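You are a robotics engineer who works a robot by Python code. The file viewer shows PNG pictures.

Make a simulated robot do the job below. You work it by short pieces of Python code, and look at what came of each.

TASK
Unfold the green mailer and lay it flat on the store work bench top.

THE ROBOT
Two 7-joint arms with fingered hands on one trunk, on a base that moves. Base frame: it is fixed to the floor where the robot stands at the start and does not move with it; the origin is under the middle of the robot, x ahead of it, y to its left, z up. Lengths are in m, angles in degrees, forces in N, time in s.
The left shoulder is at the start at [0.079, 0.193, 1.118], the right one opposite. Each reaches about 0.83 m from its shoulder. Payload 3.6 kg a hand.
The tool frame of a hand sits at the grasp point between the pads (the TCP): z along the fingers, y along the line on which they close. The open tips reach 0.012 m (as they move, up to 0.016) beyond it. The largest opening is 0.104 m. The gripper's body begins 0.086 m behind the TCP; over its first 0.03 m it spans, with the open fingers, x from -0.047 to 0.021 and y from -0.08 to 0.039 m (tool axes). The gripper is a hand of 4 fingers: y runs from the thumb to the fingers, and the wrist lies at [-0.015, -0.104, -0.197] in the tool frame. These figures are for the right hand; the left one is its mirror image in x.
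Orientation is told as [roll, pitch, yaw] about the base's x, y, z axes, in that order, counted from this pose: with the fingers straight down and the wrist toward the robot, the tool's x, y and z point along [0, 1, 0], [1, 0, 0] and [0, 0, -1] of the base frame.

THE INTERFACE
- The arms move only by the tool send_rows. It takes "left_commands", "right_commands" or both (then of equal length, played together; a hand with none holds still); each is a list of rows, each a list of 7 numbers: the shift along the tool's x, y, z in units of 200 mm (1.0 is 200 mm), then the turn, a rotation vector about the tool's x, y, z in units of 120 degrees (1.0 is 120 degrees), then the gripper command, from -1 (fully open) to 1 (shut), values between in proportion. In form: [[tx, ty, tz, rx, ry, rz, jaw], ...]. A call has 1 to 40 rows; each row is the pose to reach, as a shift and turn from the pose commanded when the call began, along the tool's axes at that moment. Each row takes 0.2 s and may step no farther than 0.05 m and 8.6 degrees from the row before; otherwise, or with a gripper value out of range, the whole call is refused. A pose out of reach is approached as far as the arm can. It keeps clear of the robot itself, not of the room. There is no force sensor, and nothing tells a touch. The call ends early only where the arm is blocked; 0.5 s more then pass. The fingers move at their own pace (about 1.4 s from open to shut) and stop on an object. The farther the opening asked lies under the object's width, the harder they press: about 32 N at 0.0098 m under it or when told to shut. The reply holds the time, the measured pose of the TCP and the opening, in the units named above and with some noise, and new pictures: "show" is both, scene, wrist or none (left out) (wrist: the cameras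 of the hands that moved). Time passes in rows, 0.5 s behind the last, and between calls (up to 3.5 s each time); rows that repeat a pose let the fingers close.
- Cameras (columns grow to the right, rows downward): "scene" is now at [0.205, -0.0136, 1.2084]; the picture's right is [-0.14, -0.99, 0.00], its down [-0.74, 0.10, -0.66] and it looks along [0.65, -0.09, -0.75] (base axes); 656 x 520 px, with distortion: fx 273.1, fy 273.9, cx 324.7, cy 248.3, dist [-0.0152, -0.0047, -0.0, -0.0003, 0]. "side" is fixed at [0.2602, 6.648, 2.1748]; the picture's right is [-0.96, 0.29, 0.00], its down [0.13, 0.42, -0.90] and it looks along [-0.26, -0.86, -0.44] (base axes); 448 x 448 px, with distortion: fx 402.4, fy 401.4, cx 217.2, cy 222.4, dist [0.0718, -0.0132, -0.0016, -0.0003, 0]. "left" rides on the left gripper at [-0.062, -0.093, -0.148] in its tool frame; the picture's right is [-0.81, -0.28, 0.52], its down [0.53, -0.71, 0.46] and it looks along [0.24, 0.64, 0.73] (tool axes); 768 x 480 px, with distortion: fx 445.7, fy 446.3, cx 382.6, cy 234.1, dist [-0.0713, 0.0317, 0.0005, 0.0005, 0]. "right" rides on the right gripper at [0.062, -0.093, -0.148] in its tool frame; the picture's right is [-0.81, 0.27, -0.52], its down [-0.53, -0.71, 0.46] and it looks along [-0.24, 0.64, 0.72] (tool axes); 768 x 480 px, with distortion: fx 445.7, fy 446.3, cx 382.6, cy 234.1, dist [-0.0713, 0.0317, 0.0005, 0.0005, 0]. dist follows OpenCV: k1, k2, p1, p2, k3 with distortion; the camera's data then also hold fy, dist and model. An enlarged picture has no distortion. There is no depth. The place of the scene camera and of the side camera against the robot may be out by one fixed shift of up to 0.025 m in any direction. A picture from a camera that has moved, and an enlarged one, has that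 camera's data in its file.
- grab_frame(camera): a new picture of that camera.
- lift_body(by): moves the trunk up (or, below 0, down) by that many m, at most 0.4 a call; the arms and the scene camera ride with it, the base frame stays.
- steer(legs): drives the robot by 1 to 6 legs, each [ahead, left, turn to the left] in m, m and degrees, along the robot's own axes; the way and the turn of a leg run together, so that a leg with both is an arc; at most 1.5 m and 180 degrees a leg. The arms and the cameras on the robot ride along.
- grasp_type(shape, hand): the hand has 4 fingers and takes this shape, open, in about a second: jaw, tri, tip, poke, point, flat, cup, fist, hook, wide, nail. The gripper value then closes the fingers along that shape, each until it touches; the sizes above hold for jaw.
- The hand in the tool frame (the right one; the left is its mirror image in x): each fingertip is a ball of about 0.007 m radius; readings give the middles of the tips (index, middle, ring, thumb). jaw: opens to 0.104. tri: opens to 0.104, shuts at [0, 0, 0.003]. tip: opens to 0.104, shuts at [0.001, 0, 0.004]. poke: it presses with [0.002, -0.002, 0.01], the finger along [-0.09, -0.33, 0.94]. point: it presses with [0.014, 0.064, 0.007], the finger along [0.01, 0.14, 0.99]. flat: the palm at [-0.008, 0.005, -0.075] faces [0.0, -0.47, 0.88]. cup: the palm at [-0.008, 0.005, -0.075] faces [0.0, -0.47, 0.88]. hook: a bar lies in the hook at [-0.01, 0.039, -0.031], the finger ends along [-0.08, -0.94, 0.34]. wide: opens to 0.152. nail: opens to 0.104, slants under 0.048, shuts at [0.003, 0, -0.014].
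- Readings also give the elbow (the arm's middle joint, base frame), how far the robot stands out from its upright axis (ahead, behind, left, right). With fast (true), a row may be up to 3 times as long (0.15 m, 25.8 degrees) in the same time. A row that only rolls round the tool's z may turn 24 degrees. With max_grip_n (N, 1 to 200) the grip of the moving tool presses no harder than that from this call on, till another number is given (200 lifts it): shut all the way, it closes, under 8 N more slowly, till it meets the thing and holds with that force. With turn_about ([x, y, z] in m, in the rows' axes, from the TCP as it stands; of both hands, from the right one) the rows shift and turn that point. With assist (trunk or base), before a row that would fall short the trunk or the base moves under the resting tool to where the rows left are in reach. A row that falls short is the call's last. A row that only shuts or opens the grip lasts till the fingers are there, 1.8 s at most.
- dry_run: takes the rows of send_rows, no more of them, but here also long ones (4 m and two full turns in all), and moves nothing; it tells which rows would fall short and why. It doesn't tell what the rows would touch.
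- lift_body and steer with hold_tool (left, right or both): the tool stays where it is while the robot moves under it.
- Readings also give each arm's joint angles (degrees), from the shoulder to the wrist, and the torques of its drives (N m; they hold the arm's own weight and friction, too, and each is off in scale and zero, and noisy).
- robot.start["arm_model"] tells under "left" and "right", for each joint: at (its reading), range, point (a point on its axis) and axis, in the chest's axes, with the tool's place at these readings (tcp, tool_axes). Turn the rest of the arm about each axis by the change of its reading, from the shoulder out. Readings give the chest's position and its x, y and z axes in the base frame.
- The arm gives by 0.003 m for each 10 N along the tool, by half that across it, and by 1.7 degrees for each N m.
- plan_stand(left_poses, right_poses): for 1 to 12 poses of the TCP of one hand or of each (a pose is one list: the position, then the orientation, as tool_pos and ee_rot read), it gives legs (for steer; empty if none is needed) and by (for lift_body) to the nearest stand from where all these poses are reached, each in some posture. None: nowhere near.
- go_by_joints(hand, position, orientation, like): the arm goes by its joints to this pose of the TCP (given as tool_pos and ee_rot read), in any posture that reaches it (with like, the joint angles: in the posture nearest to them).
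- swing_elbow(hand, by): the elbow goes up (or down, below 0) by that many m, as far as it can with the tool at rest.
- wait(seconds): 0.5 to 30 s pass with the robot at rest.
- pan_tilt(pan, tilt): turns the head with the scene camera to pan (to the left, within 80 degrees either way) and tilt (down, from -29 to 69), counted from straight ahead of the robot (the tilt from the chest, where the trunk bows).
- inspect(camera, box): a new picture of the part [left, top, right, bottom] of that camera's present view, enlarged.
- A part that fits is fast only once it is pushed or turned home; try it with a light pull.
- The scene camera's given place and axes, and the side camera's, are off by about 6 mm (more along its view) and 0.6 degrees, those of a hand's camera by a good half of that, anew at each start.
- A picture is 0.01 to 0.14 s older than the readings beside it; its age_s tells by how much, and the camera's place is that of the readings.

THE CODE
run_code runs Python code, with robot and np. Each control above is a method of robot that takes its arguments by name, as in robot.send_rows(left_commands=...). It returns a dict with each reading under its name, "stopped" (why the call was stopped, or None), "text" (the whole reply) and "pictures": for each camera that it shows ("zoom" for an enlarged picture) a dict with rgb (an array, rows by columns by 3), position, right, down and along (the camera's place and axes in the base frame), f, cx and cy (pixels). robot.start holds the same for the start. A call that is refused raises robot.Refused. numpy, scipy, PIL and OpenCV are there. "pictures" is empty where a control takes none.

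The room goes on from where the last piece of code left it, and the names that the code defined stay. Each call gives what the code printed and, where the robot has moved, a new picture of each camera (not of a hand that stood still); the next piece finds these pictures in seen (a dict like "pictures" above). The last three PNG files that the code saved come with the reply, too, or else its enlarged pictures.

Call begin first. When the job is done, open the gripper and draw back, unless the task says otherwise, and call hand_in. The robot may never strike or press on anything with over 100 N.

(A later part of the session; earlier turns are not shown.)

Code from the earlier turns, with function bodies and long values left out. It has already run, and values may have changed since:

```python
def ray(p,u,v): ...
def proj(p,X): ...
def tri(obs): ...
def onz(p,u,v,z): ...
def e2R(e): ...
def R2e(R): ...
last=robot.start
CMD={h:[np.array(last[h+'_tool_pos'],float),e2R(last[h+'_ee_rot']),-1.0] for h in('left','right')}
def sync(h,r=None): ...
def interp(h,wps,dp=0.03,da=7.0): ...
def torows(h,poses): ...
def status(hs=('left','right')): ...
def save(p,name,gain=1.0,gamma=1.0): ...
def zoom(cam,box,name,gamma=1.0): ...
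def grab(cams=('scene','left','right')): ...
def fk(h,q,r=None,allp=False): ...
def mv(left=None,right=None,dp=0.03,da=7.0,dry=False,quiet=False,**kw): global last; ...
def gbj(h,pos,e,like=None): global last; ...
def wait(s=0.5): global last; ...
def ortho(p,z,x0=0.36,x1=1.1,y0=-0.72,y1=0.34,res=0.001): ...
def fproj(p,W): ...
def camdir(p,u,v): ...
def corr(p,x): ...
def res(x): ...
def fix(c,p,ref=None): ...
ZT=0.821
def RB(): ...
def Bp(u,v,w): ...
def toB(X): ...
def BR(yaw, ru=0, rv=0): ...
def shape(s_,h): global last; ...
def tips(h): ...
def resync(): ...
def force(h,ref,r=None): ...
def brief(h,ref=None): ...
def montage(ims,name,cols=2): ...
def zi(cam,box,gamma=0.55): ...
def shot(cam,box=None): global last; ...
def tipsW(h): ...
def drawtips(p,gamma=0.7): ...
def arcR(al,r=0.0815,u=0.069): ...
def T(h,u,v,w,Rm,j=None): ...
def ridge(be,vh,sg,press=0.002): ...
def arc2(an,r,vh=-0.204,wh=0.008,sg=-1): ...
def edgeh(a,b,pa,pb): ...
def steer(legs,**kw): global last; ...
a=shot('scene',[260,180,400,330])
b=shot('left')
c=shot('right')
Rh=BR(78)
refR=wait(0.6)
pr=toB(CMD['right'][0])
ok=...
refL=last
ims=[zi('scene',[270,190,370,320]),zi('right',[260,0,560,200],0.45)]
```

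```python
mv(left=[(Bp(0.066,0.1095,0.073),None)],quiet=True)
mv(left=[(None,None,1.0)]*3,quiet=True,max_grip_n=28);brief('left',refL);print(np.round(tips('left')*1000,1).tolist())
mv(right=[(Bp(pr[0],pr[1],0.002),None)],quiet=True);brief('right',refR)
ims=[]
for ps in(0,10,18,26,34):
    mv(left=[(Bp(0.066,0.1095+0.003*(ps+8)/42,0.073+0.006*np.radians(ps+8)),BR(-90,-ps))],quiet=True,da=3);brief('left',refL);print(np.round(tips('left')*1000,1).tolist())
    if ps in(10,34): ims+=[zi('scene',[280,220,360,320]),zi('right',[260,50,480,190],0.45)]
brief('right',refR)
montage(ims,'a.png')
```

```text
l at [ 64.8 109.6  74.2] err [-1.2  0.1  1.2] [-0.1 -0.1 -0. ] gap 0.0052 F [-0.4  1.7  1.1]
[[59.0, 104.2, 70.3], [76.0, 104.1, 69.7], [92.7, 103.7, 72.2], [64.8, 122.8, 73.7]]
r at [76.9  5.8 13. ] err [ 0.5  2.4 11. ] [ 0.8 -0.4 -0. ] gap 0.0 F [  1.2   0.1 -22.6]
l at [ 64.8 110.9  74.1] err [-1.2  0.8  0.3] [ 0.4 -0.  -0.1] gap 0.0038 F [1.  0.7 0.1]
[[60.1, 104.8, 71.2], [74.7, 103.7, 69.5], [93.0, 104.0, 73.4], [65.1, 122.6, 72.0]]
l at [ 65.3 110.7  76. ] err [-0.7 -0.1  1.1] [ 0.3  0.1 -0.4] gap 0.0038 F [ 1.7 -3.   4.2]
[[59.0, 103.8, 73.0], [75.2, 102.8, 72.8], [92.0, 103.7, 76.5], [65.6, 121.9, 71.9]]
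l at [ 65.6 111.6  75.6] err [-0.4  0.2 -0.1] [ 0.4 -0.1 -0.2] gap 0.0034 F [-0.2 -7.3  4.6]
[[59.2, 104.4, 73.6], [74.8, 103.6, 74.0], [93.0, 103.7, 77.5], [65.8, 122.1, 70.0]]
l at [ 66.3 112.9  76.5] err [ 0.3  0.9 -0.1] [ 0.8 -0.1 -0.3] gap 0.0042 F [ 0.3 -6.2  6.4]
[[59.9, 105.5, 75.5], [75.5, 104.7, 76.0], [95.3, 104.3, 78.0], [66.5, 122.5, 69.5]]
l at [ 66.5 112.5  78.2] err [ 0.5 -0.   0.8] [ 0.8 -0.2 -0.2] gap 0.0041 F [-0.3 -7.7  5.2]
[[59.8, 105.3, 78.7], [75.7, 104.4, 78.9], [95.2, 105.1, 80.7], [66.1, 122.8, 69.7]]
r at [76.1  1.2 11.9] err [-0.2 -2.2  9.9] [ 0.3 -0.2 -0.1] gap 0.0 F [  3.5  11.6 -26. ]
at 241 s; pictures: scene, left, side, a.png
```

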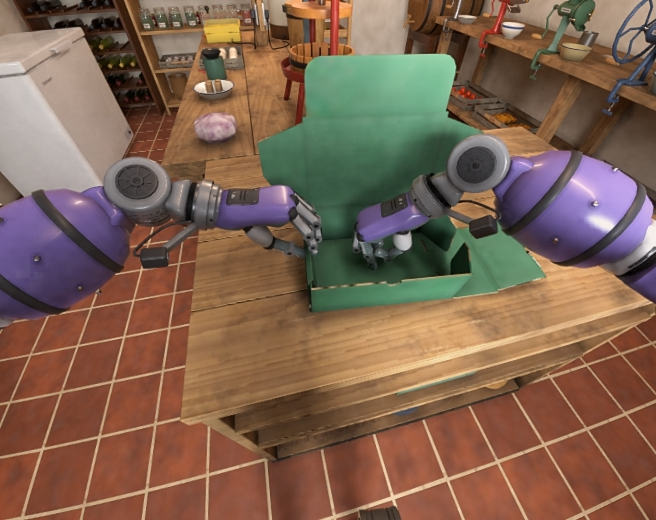

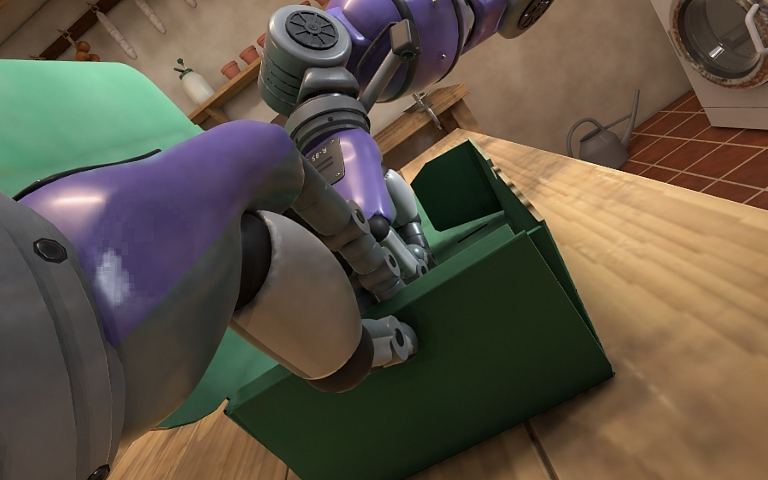

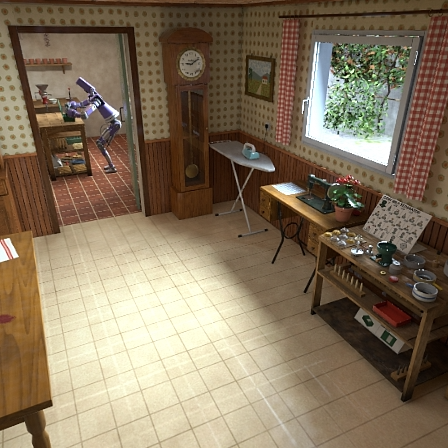

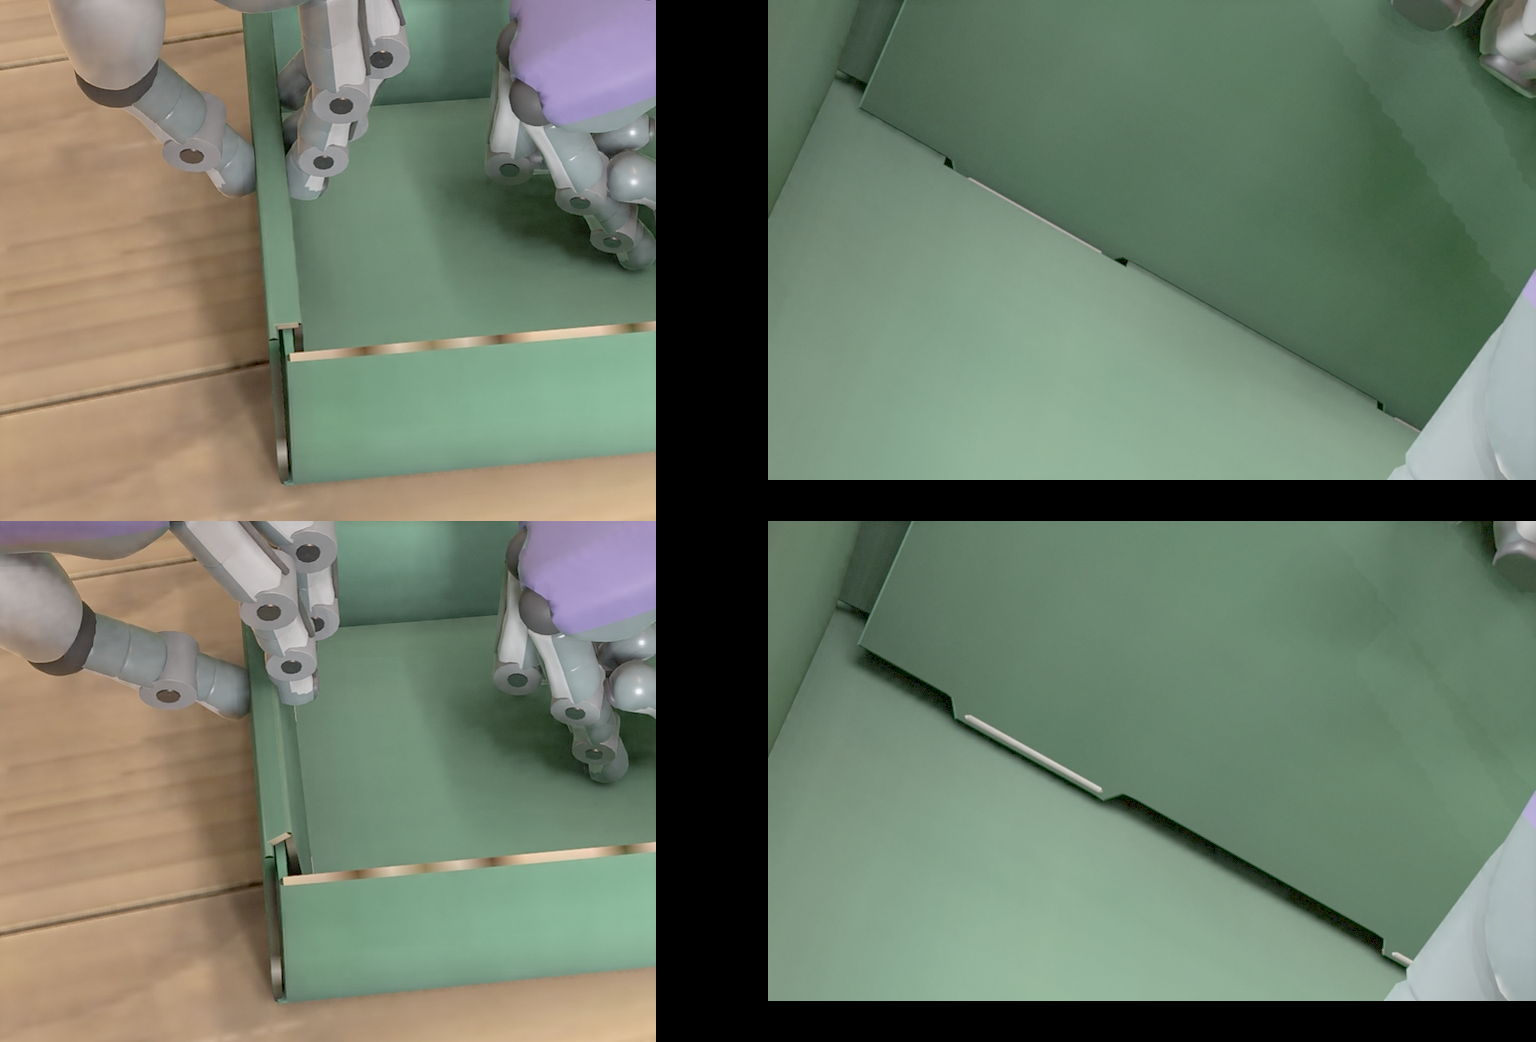

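```python
def arcL(al,r=0.0815,u=0.066): return Bp(u,0.1165+r*np.sin(np.radians(al)),0.0015+r*np.cos(np.radians(al)))
mv(left=[(Bp(0.066,0.1155,0.080),None),(Bp(0.066,0.117,0.083),None)],quiet=True,dp=0.003);brief('left',refL)
mv(left=[(arcL(1),None)]*2,right=[(Bp(pr[0],pr[1],0.005),None)],quiet=True,max_grip_n=14);brief('left',refL)
ims=[]
for al,ps,r_ in((4,36,.083),(8,39,.084),(12,42,.085),(16,46,.086),(20,50,.086)):
    mv(left=[(arcL(al,r_),BR(-90,-ps))],quiet=True,dp=0.004,da=3);brief('left',refL);print(np.round(tips('left')*1000,1).tolist())
    if al in(4,20): ims+=[zi('scene',[260,200,380,320]),zi('right',[240,0,600,230],0.55)]
montage(ims,'a.png')
```

```text
l at [ 66.6 118.4  79.4] err [ 0.6  1.4 -3.6] [ 0.7 -0.  -0.2] gap 0.0035 F [-1.7 -4.9 10. ]
l at [ 64.9 119.1  81.9] err [-1.1  1.2 -1.1] [ 0.4 -0.1 -0. ] gap 0.0035 F [-2.7 -5.   6.9]
l at [ 66.1 120.5  83.7] err [ 0.1 -1.8 -0.6] [ 0.2 -0.  -0.1] gap 0.0045 F [-2.4 -1.   5.5]
[[60.0, 113.1, 84.5], [76.3, 112.5, 84.1], [93.2, 115.5, 87.0], [65.6, 131.5, 72.3]]
l at [ 66.1 126.1  86.2] err [ 0.1 -2.1  1.5] [-0.3 -0.2 -0.1] gap 0.0033 F [-2.7  0.8  1.9]
[[58.8, 118.2, 88.0], [78.4, 117.1, 87.5], [91.5, 124.3, 90.3], [65.7, 134.1, 77.7]]
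l at [ 63.7 134.1  88.1] err [-2.3 -0.   3.5] [-0.3 -0.2 -0.3] gap 0.0015 F [-3.7  1.1 -3.2]
[[57.5, 124.7, 90.2], [74.7, 124.8, 90.5], [90.8, 129.2, 92.8], [63.7, 140.0, 78.6]]
l at [ 64.2 139.8  88. ] err [-1.8 -0.4  3.8] [-0.5 -0.5  0. ] gap 0.0031 F [-3.2  2.1 -3.6]
[[58.5, 131.4, 90.0], [74.7, 131.7, 90.0], [91.3, 135.4, 93.2], [64.6, 145.6, 79.9]]
l at [ 64.7 145.5  87.4] err [-1.3 -0.4  5.1] [-0.1 -0.5  0.1] gap 0.0013 F [-1.4 -0.9 -4.1]
[[58.3, 138.5, 89.0], [76.8, 136.5, 90.7], [91.9, 141.5, 92.8], [65.6, 148.5, 80.8]]
at 248 s; pictures: scene, right, left, side, a.png
```

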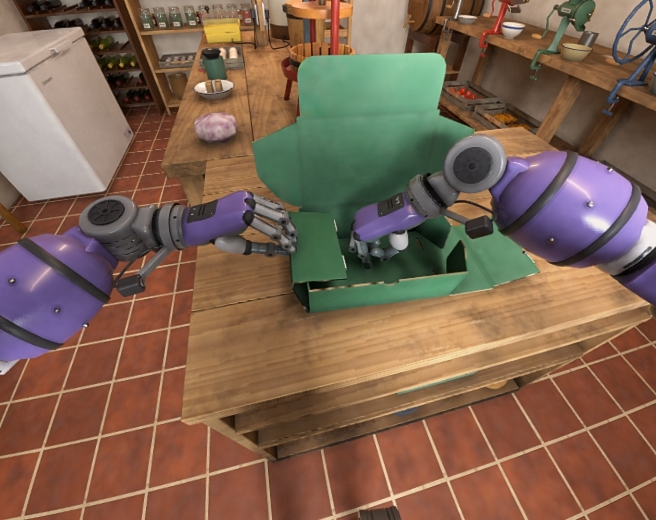

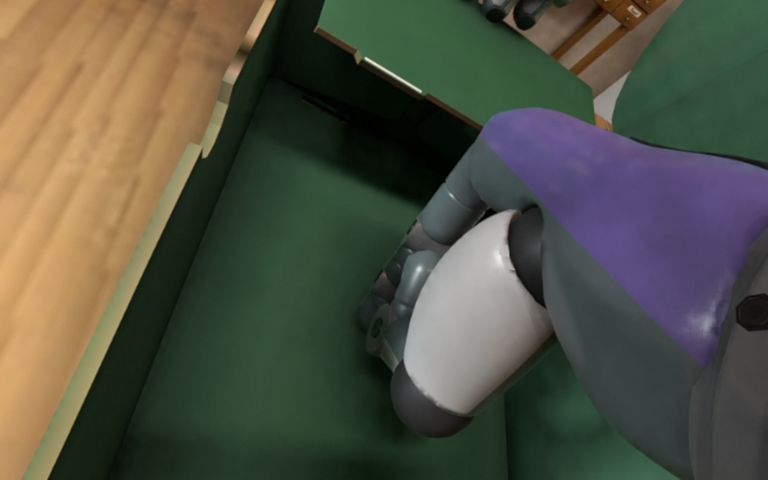

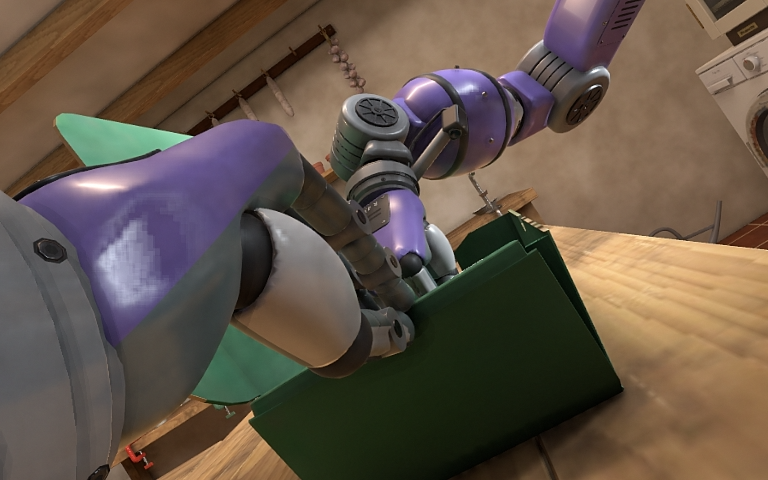

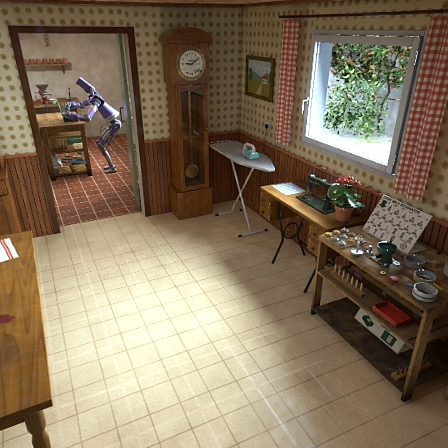

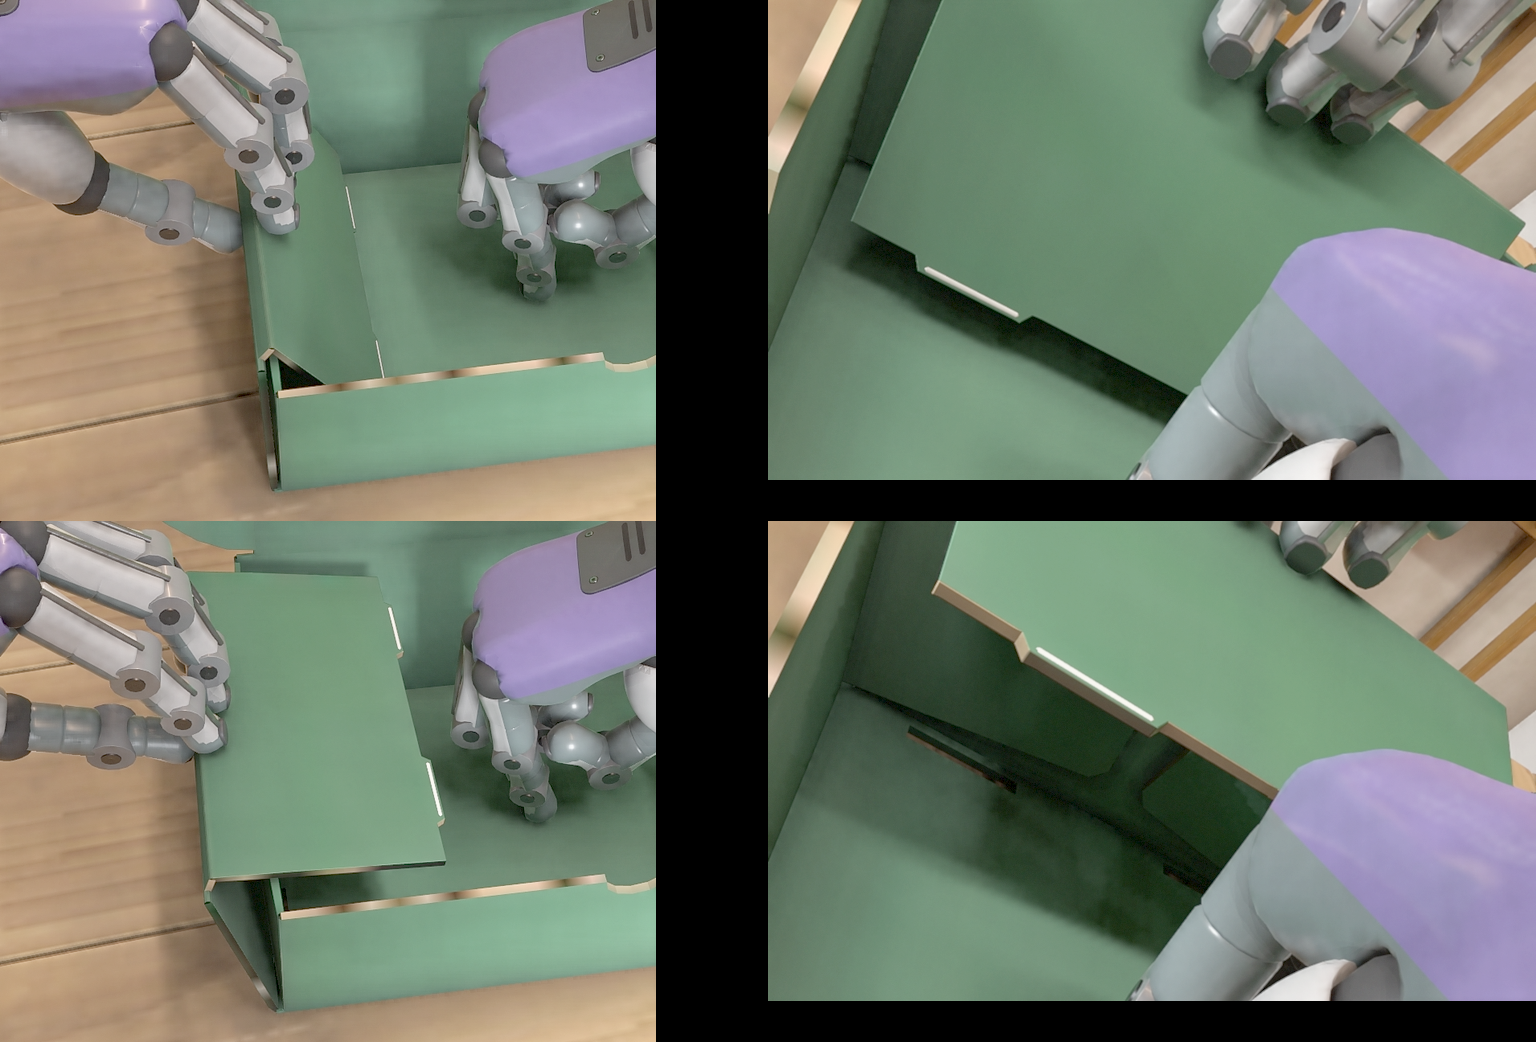

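```python
mv(left=[(None,None,0.3)]*3,quiet=True)
mv(left=[(Bp(0.066,0.17,0.105),None),(Bp(0.06,0.19,0.15),BR(-70,-15)),(Bp(0.06,0.19,0.15),BR(-60,0))],quiet=True,max_grip_n=200)
shape('poke','left');mv(left=[(None,None,-1)]*2,quiet=True);wait(0.5);brief('left');brief('right',refR)
a=shot('scene',[260,200,380,320]);b=shot('left');c=shot('right')
montage([drawtips(x) for x in(a,b,c)],'a.png')
```

```text
left poke [[-0.0015, 0.0051, 0.0049], [0.0099, -0.0039, -0.0447], [0.0248, -0.0086, -0.0491], [-0.0115, 0.001, -0.0374]]
l at [ 59.1 190.9 149.4] err [-0.9  0.9 -0.6] [ 0.  -0.2  0. ] gap 0.0 
r at [75.8  4.8  9.9] err [-0.5  1.4  4.9] [ 0.2  0.1 -0.1] gap 0.0 F [  0.7   1.5 -10.7]
at 257 s; pictures: scene, left, side, a.png
```

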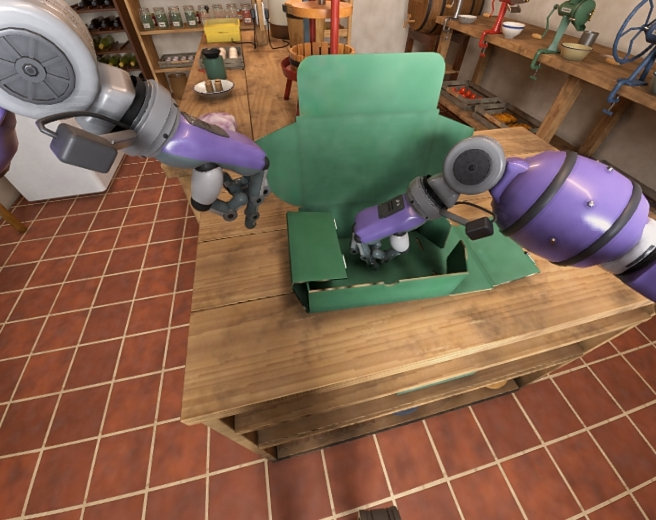

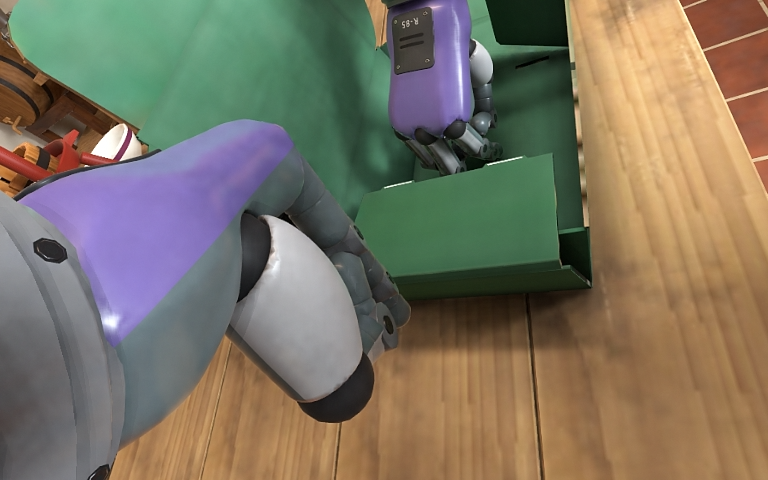

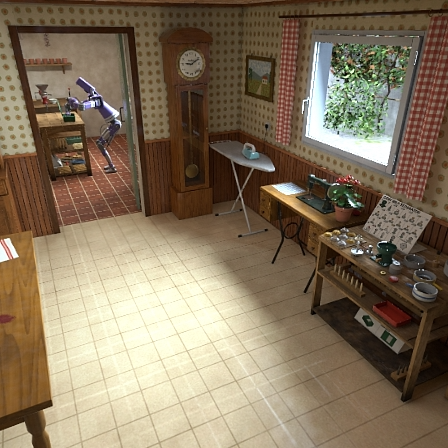

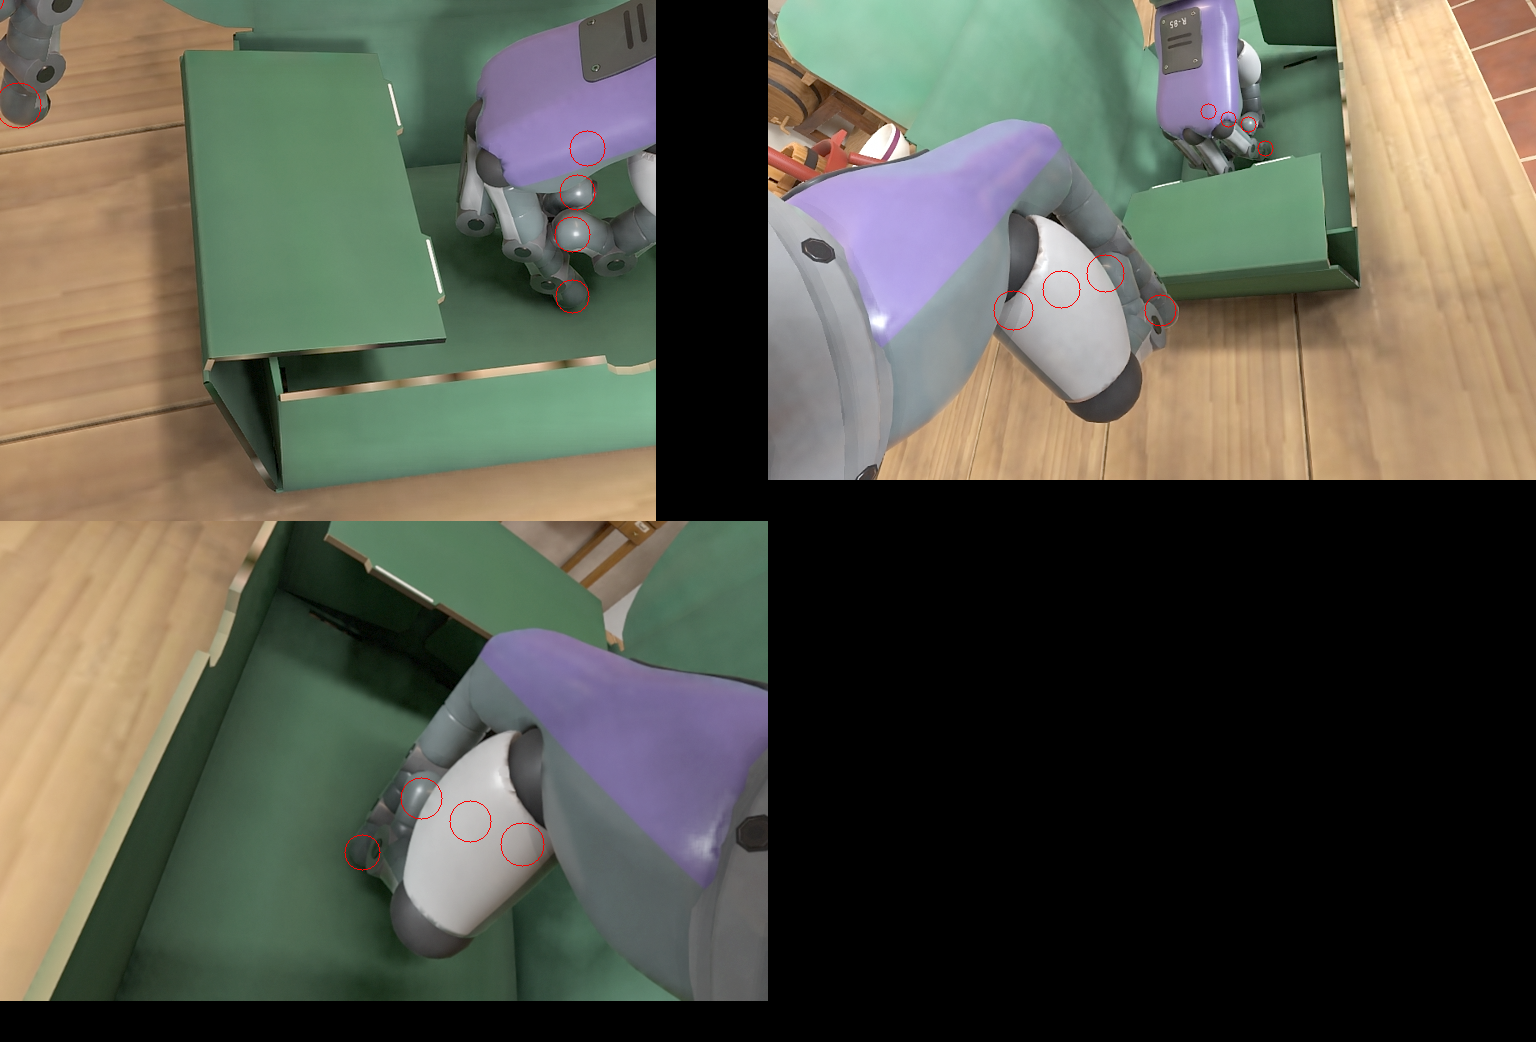

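```python
for n,o in dict(apexF=[(a,212,358),(b,560,260)],freeF=[(a,445,338),(b,552,153)],botF=[(a,276,491),(b,592,288)],freeB=[(a,376,52),(b,365,194)]).items():
    X,e=tri(o);print(n,np.round(toB(X)*1000,1),e)
pF=toB(onz(a,212,358,ZT+0.084));pB=toB(onz(a,188,51,ZT+0.084));print(pF,pB,toB(onz(a,276,491,ZT+0.001)))
da_=np.degrees(np.arctan2(pB[1]-pF[1],pB[0]-pF[0]));print(da_)
```

```text
apexF [  3.  139.1  82.1] [0.0017, 0.0017]
freeF [ 8.8 63.8 75. ] [0.0009, 0.0009]
botF [  1.1 122.4  -1. ] [0.0015, 0.0015]
freeB [150.   68.6  75.4] [0.0012, 0.0012]
[0.0033 0.138  0.084 ] [0.1498 0.1427 0.084 ] [0.0013 0.1215 0.001 ]
1.8527301330636463
at 257 s; pictures: none, as the robot has not moved
```

```python
BOX=dict(o=Bp(-0.005,0.002,0),a=3.15)
print(toB(onz(a,212,358,ZT+0.084)),toB(onz(a,276,491,ZT+0.001)))
Rl=BR(-60)
v,w=ridge(13,0.118,1)
mv(left=[T('left',0.077,v-0.001,w+0.025,Rl)],quiet=True)
mv(left=[T('left',0.077,v-0.001,w+0.008,Rl)],quiet=True,dp=0.01)
refL=wait(0.5);brief('left');print(tips('left')[0])
ims=[]
for be in(14,21,30,40,50):
    v,w=ridge(be,0.118,1,0.002)
    mv(left=[T('left',0.077,v-0.001,w,Rl)],quiet=True,dp=0.005);brief('left',refL)
    if be in(30,50): ims.append(zi('scene',[230,190,370,330]))
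montage(ims,'a.png')
```

```text
[0.0127 0.1356 0.084 ] [0.0101 0.1192 0.001 ]
l at [ 78.  128.   97.3] err [-2.   0.1 -0.5] [ 0.1 -0.  -0.3] gap 0.0 
[0.0754 0.126  0.0939]
l at [ 79.2 127.6  94.2] err [-0.9 -1.8  4.5] [-0.1 -0.2 -0.3] gap 0.0 F [ 0.3  2.7 -6.4]
l at [ 79.7 137.8  91.5] err [-0.3 -2.   3.4] [-0.1 -0.2 -0.3] gap 0.0 F [ 1.5  0.5 -6.8]
l at [ 80.9 152.   86.5] err [ 0.9 -0.5  2.8] [-0.  -0.1 -0.3] gap 0.0 F [ 0.5 -1.  -5.9]
l at [ 82.1 166.4  79.2] err [2.1 0.9 3. ] [-0.  -0.1 -0.1] gap 0.0 F [ 0.3 -3.3 -8. ]
l at [ 80.7 179.   68.8] err [0.7 2.2 2.2] [ 0.1 -0.2 -0.1] gap 0.0 F [ 0.4 -5.8 -7.1]
at 265 s; pictures: scene, left, side, a.png
```

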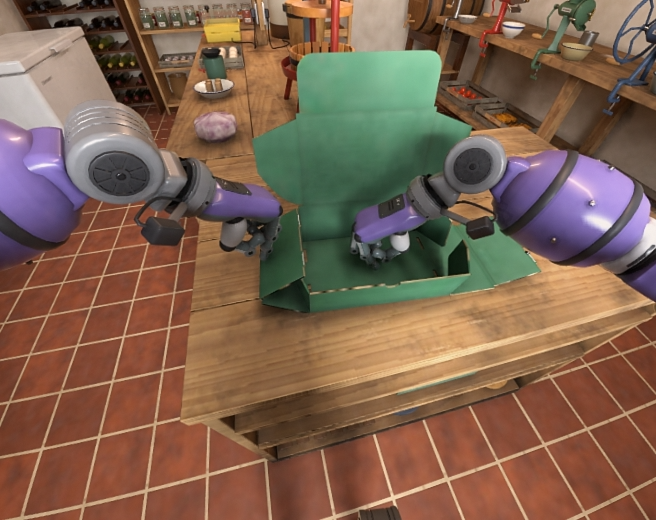

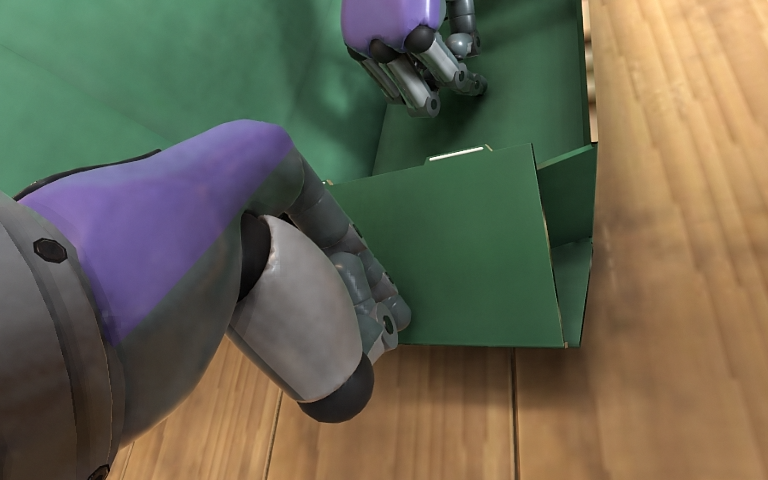

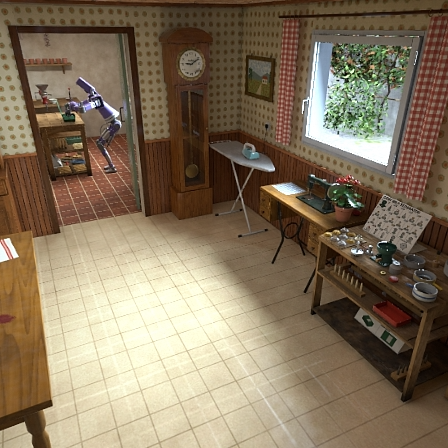

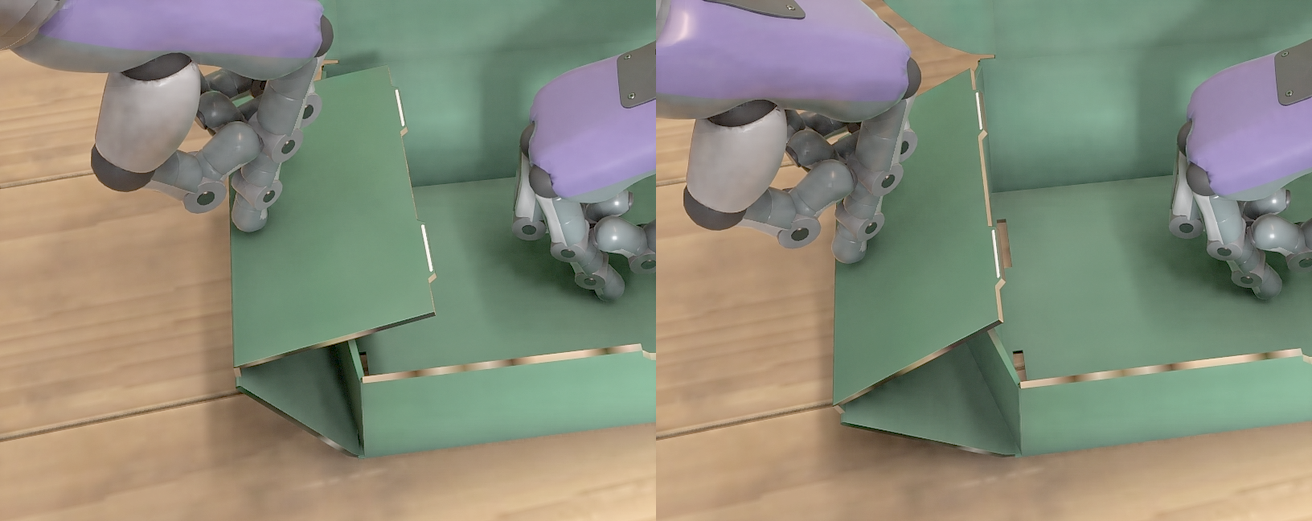

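```python
for be in(58,66,74,82,87):
    v,w=ridge(be,0.118,1,0.002)
    mv(left=[T('left',0.077,v-0.001,w+0.001,Rl)],quiet=True,dp=0.006);brief('left',refL)
mv(left=[T('left',0.077,v+0.02,w+0.02,Rl),T('left',0.077,v+0.02,0.11,Rl)],quiet=True,dp=0.015);wait(0.5)
a=shot('scene',[230,190,370,330]);b=shot('left');c=shot('right')
montage([drawtips(x) for x in(a,b,c)],'a.png')
```

```text
l at [ 80.1 184.7  58.3] err [ 0.1  0.1 -0.5] [ 0.1  0.  -0.2] gap 0.0 F [-0.5 -0.9 -0.8]
l at [ 80.6 190.3  48.1] err [ 0.6 -1.1 -1. ] [-0.  -0.  -0.3] gap 0.0 F [ 0.  -0.9 -1.1]
l at [ 80.1 197.   39.1] err [0.1 0.2 0.6] [ 0.1  0.  -0.2] gap 0.0 F [ 0.3 -1.6 -2.1]
l at [ 79.9 199.7  27.7] err [-0.1 -0.9  0.3] [ 0.1  0.  -0.2] gap 0.0 F [-0.9 -0.9  0.2]
l at [ 80.2 201.1  21.3] err [ 0.2 -1.2  1.2] [ 0.1  0.  -0.2] gap 0.0 F [-0.9 -0.7 -0.7]
at 272 s; pictures: scene, left, side, a.png
```

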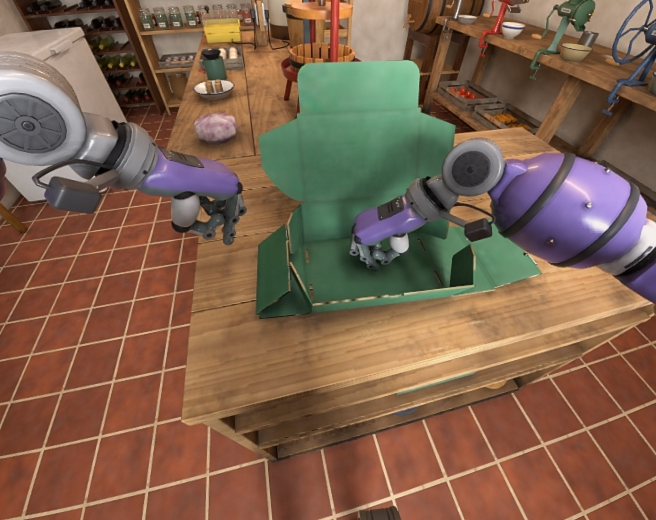

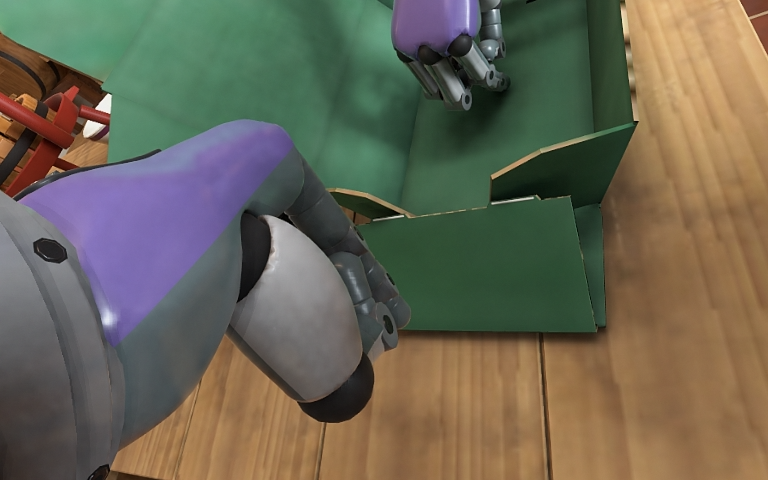

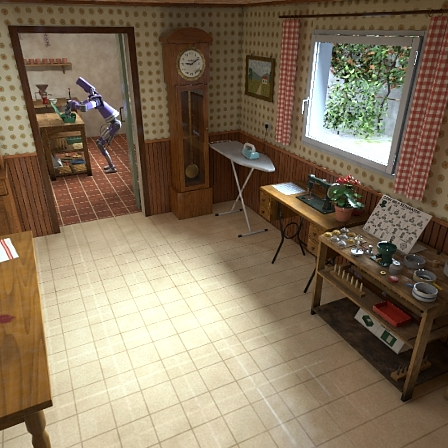

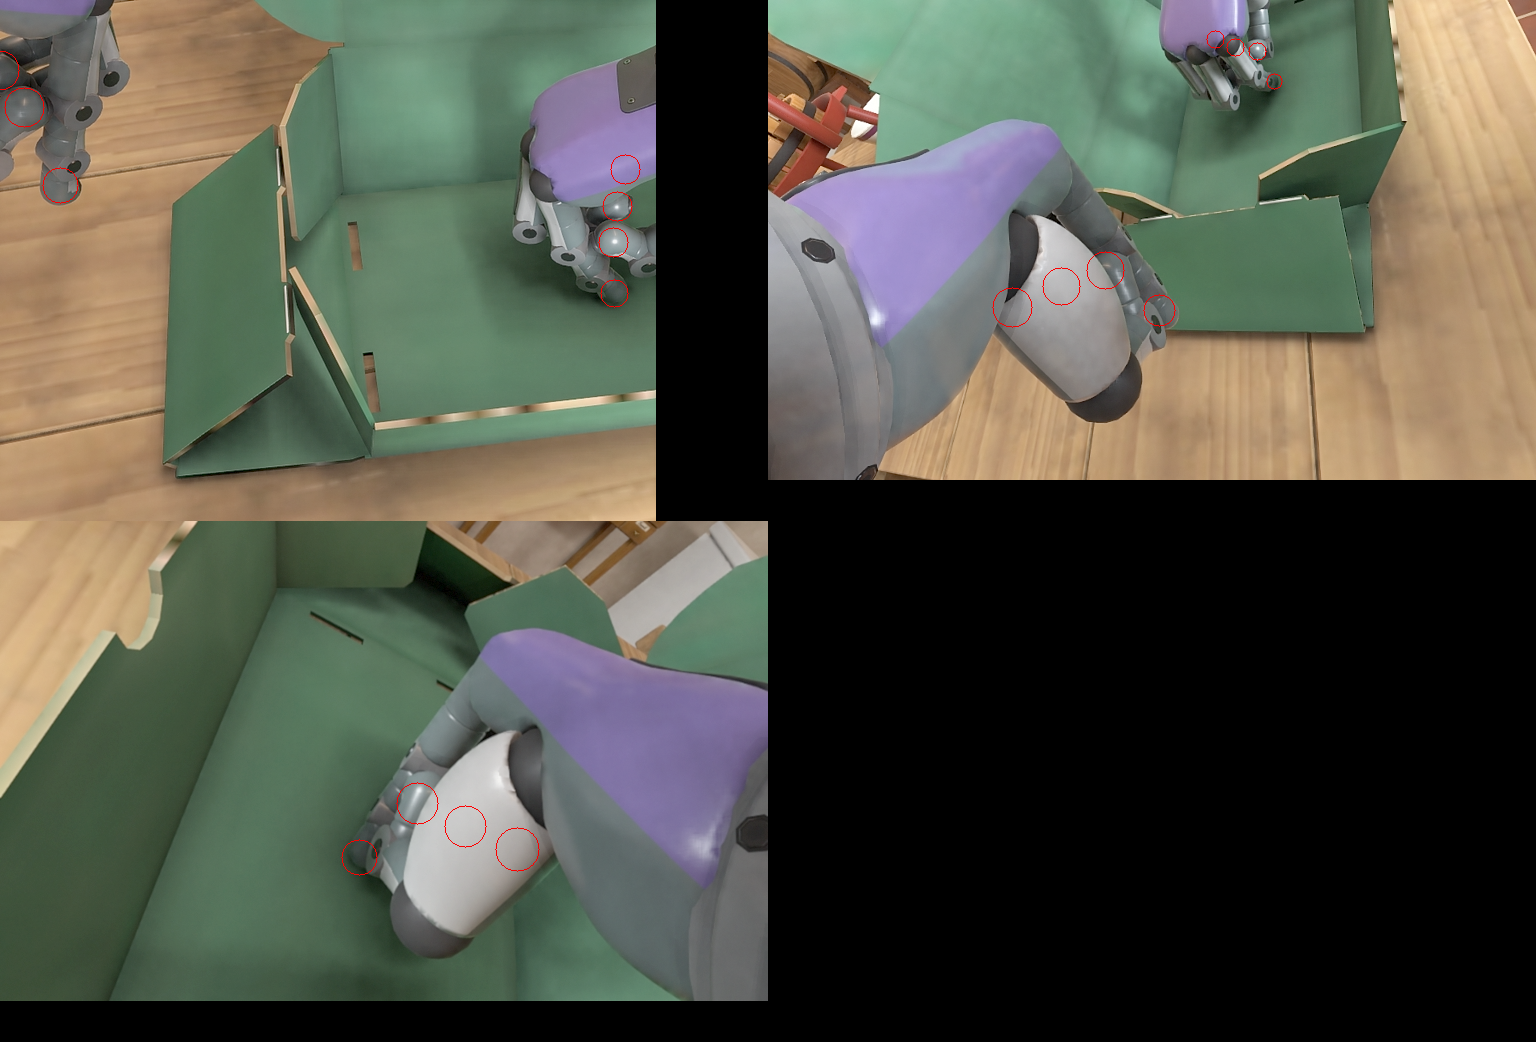

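```python
for n,o in dict(apexF=[(a,164,462),(b,597,332)],freeF=[(a,291,376),(b,570,196)],freeB=[(a,273,125),(b,357,226)],earF=[(a,294,269),(b,491,177)],earRootF=[(a,373,426),(b,636,123)],botF=[(a,366,457),(b,602,204)]).items():
    X,e=tri(o);print(n,np.round(toB(X)*1000,1),e)
print(toB(onz(a,296,238,ZT+0.015)),toB(onz(a,283,126,ZT+0.075)),toB(onz(a,342,193,ZT+0.003)))
```

```text
apexF [ 14.3 199.3  10. ] [0.0008, 0.0008]
freeF [ 17.3 142.2  58.6] [0.0003, 0.0003]
freeB [155.3 142.8  61.1] [0.0015, 0.0015]
earF [ 52.8 137.2  79.8] [0.0002, 0.0002]
earRootF [-16.9 114.   72.1] [0.0005, 0.0005]
botF [  9.3 115.9   3.6] [0.0001, 0.0001]
[0.1256 0.1375 0.015 ] [0.1411 0.1374 0.075 ] [0.164  0.1122 0.003 ]
at 272 s; pictures: none, as the robot has not moved
```

```python
BOX=dict(o=Bp(0.009,-0.001,0),a=3.15)
Rl=BR(-72,8)
mv(left=[T('left',0.072,0.122,0.12,Rl)],quiet=True)
refL=wait(0.5)
mv(left=[T('left',0.072,0.122,0.045,Rl)],quiet=True,dp=0.012);brief('left',refL)
ims=[zi('scene',[230,190,370,330])]
A2=lambda an,r: arc2(an,r,0.201,0.008,1)
mv(left=[T('left',0.072,0.142,0.045,Rl)],quiet=True,dp=0.006);brief('left',refL)
for an in(42,52,65):
    mv(left=[T('left',0.072,*A2(an,0.065),Rl)],quiet=True,dp=0.006);brief('left',refL)
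ims.append(zi('scene',[230,190,370,330]))
montage(ims,'a.png')
```

```text
l at [ 73.9 121.   46.5] err [-1.5 -1.7 -1.6] [-0.1 -0.   0.3] gap 0.0 F [ 0.1 -0.6 -0.9]
l at [ 75.2 142.1  47.1] err [-0.1 -0.5 -1. ] [-0.2 -0.2  0.1] gap 0.0 F [-0.7  0.6  0.3]
l at [ 74.6 151.5  54.8] err [-0.7 -1.9  0.2] [-0.1 -0.1  0.1] gap 0.0 F [-0.8  0.9  0.8]
l at [ 74.6 159.6  62.1] err [-0.7 -2.  -0.2] [-0.2 -0.2  0.1] gap 0.0 F [-1.   0.8  1.2]
l at [ 75.4 172.8  70.1] err [ 0.1 -1.4  0.1] [-0.1 -0.1  0.1] gap 0.0 F [-0.8  0.7  0.3]
at 279 s; pictures: scene, left, side, a.png
```

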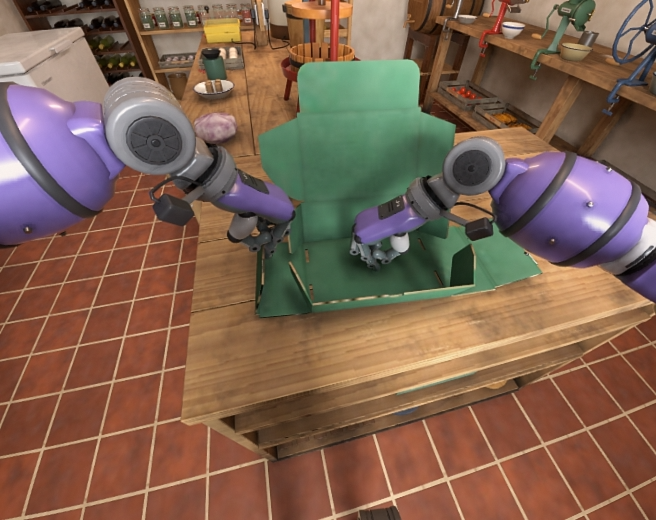

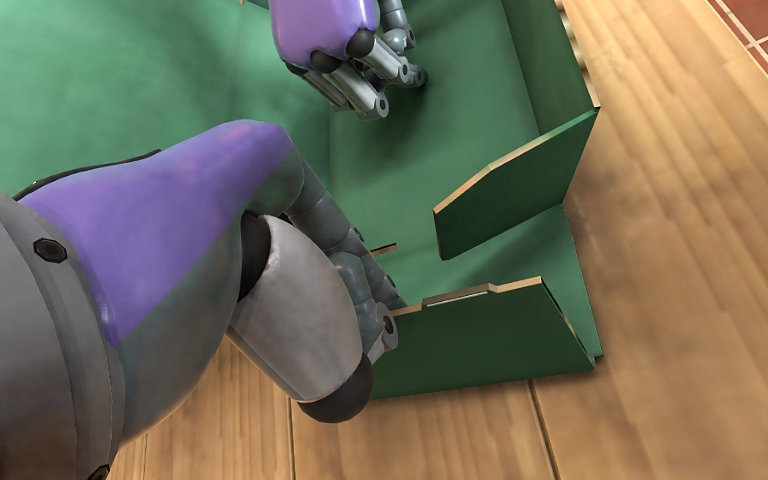

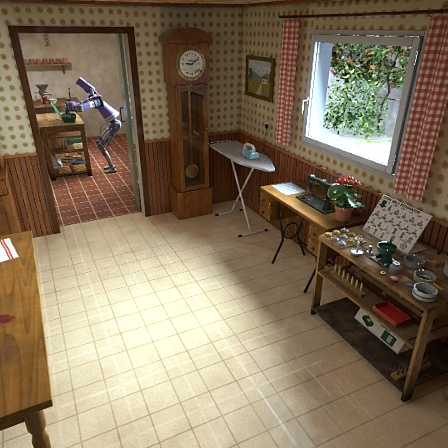

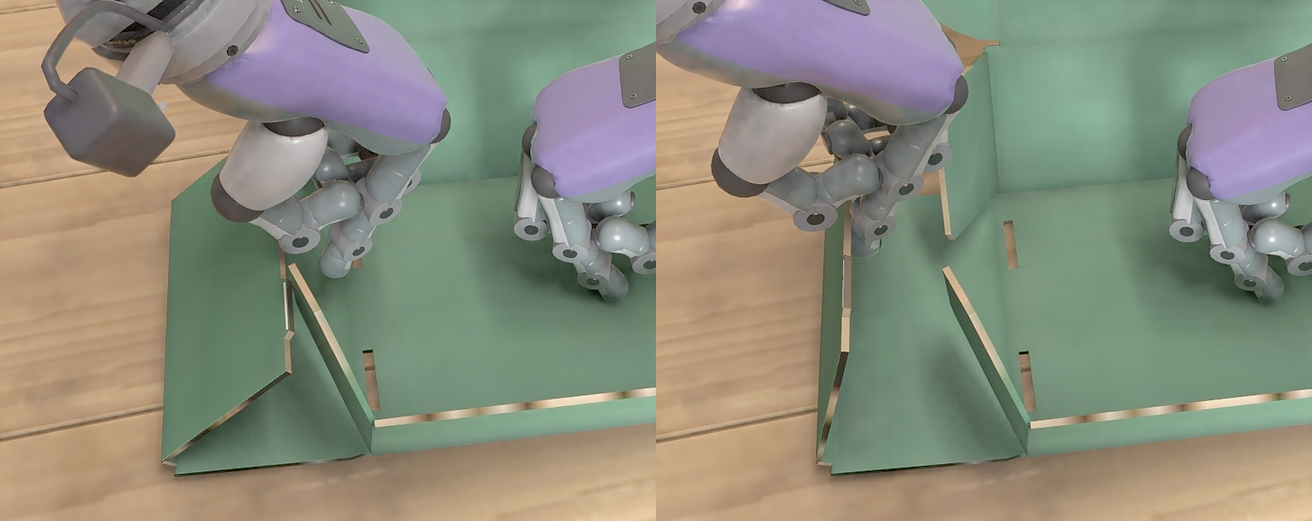

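```python
Rl=BR(-62,0)
for an,r_ in((80,.064),(95,.062),(110,.06),(125,.058),(140,.056),(155,.055),(168,.055)):
    mv(left=[T('left',0.072,*A2(an,r_),Rl)],quiet=True,dp=0.008)
brief('left',refL)
mv(left=[T('left',0.072,0.259,0.007,Rl)],quiet=True,dp=0.005);brief('left',refL)
mv(left=[T('left',0.072,0.25,0.09,Rl)],quiet=True,dp=0.015);wait(0.5)
a=shot('scene',[170,130,370,330]);b=shot('left');c=shot('side',[30,70,105,145]);s0=shot('scene')
montage([drawtips(x) for x in(a,b)]+[c['rgb']],'a.png')
for uv in((181,421),(192,300),(205,172),(656,305),(520,126),(480,131)): print(uv,onz(s0,*uv,ZT),np.round(toB(onz(s0,*uv,ZT)),3))
```

```text
l at [ 75.  254.4  23.8] err [-0.1 -2.   1.4] [ 0.  -0.   0.1] gap 0.0 F [-0.6 -1.3 -2.2]
l at [ 75.3 258.5  10.7] err [ 0.2 -2.1  0.7] [ 0.  -0.   0.1] gap 0.0 F [-0.9 -1.3 -1.5]
(181, 421) [0.3678 0.2519 0.821 ] [-0.124  0.289  0.   ]
(192, 300) [0.5411 0.2779 0.821 ] [0.051 0.306 0.   ]
(205, 172) [0.921  0.3342 0.821 ] [0.433 0.341 0.   ]
(656, 305) [ 0.4652 -0.4928  0.821 ] [-0.067 -0.46   0.   ]
(520, 126) [ 1.1259 -0.6383  0.821 ] [ 0.584 -0.641  0.   ]
(480, 131) [ 1.0965 -0.4838  0.821 ] [ 0.564 -0.485  0.   ]
at 290 s; pictures: scene, left, side, a.png
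```

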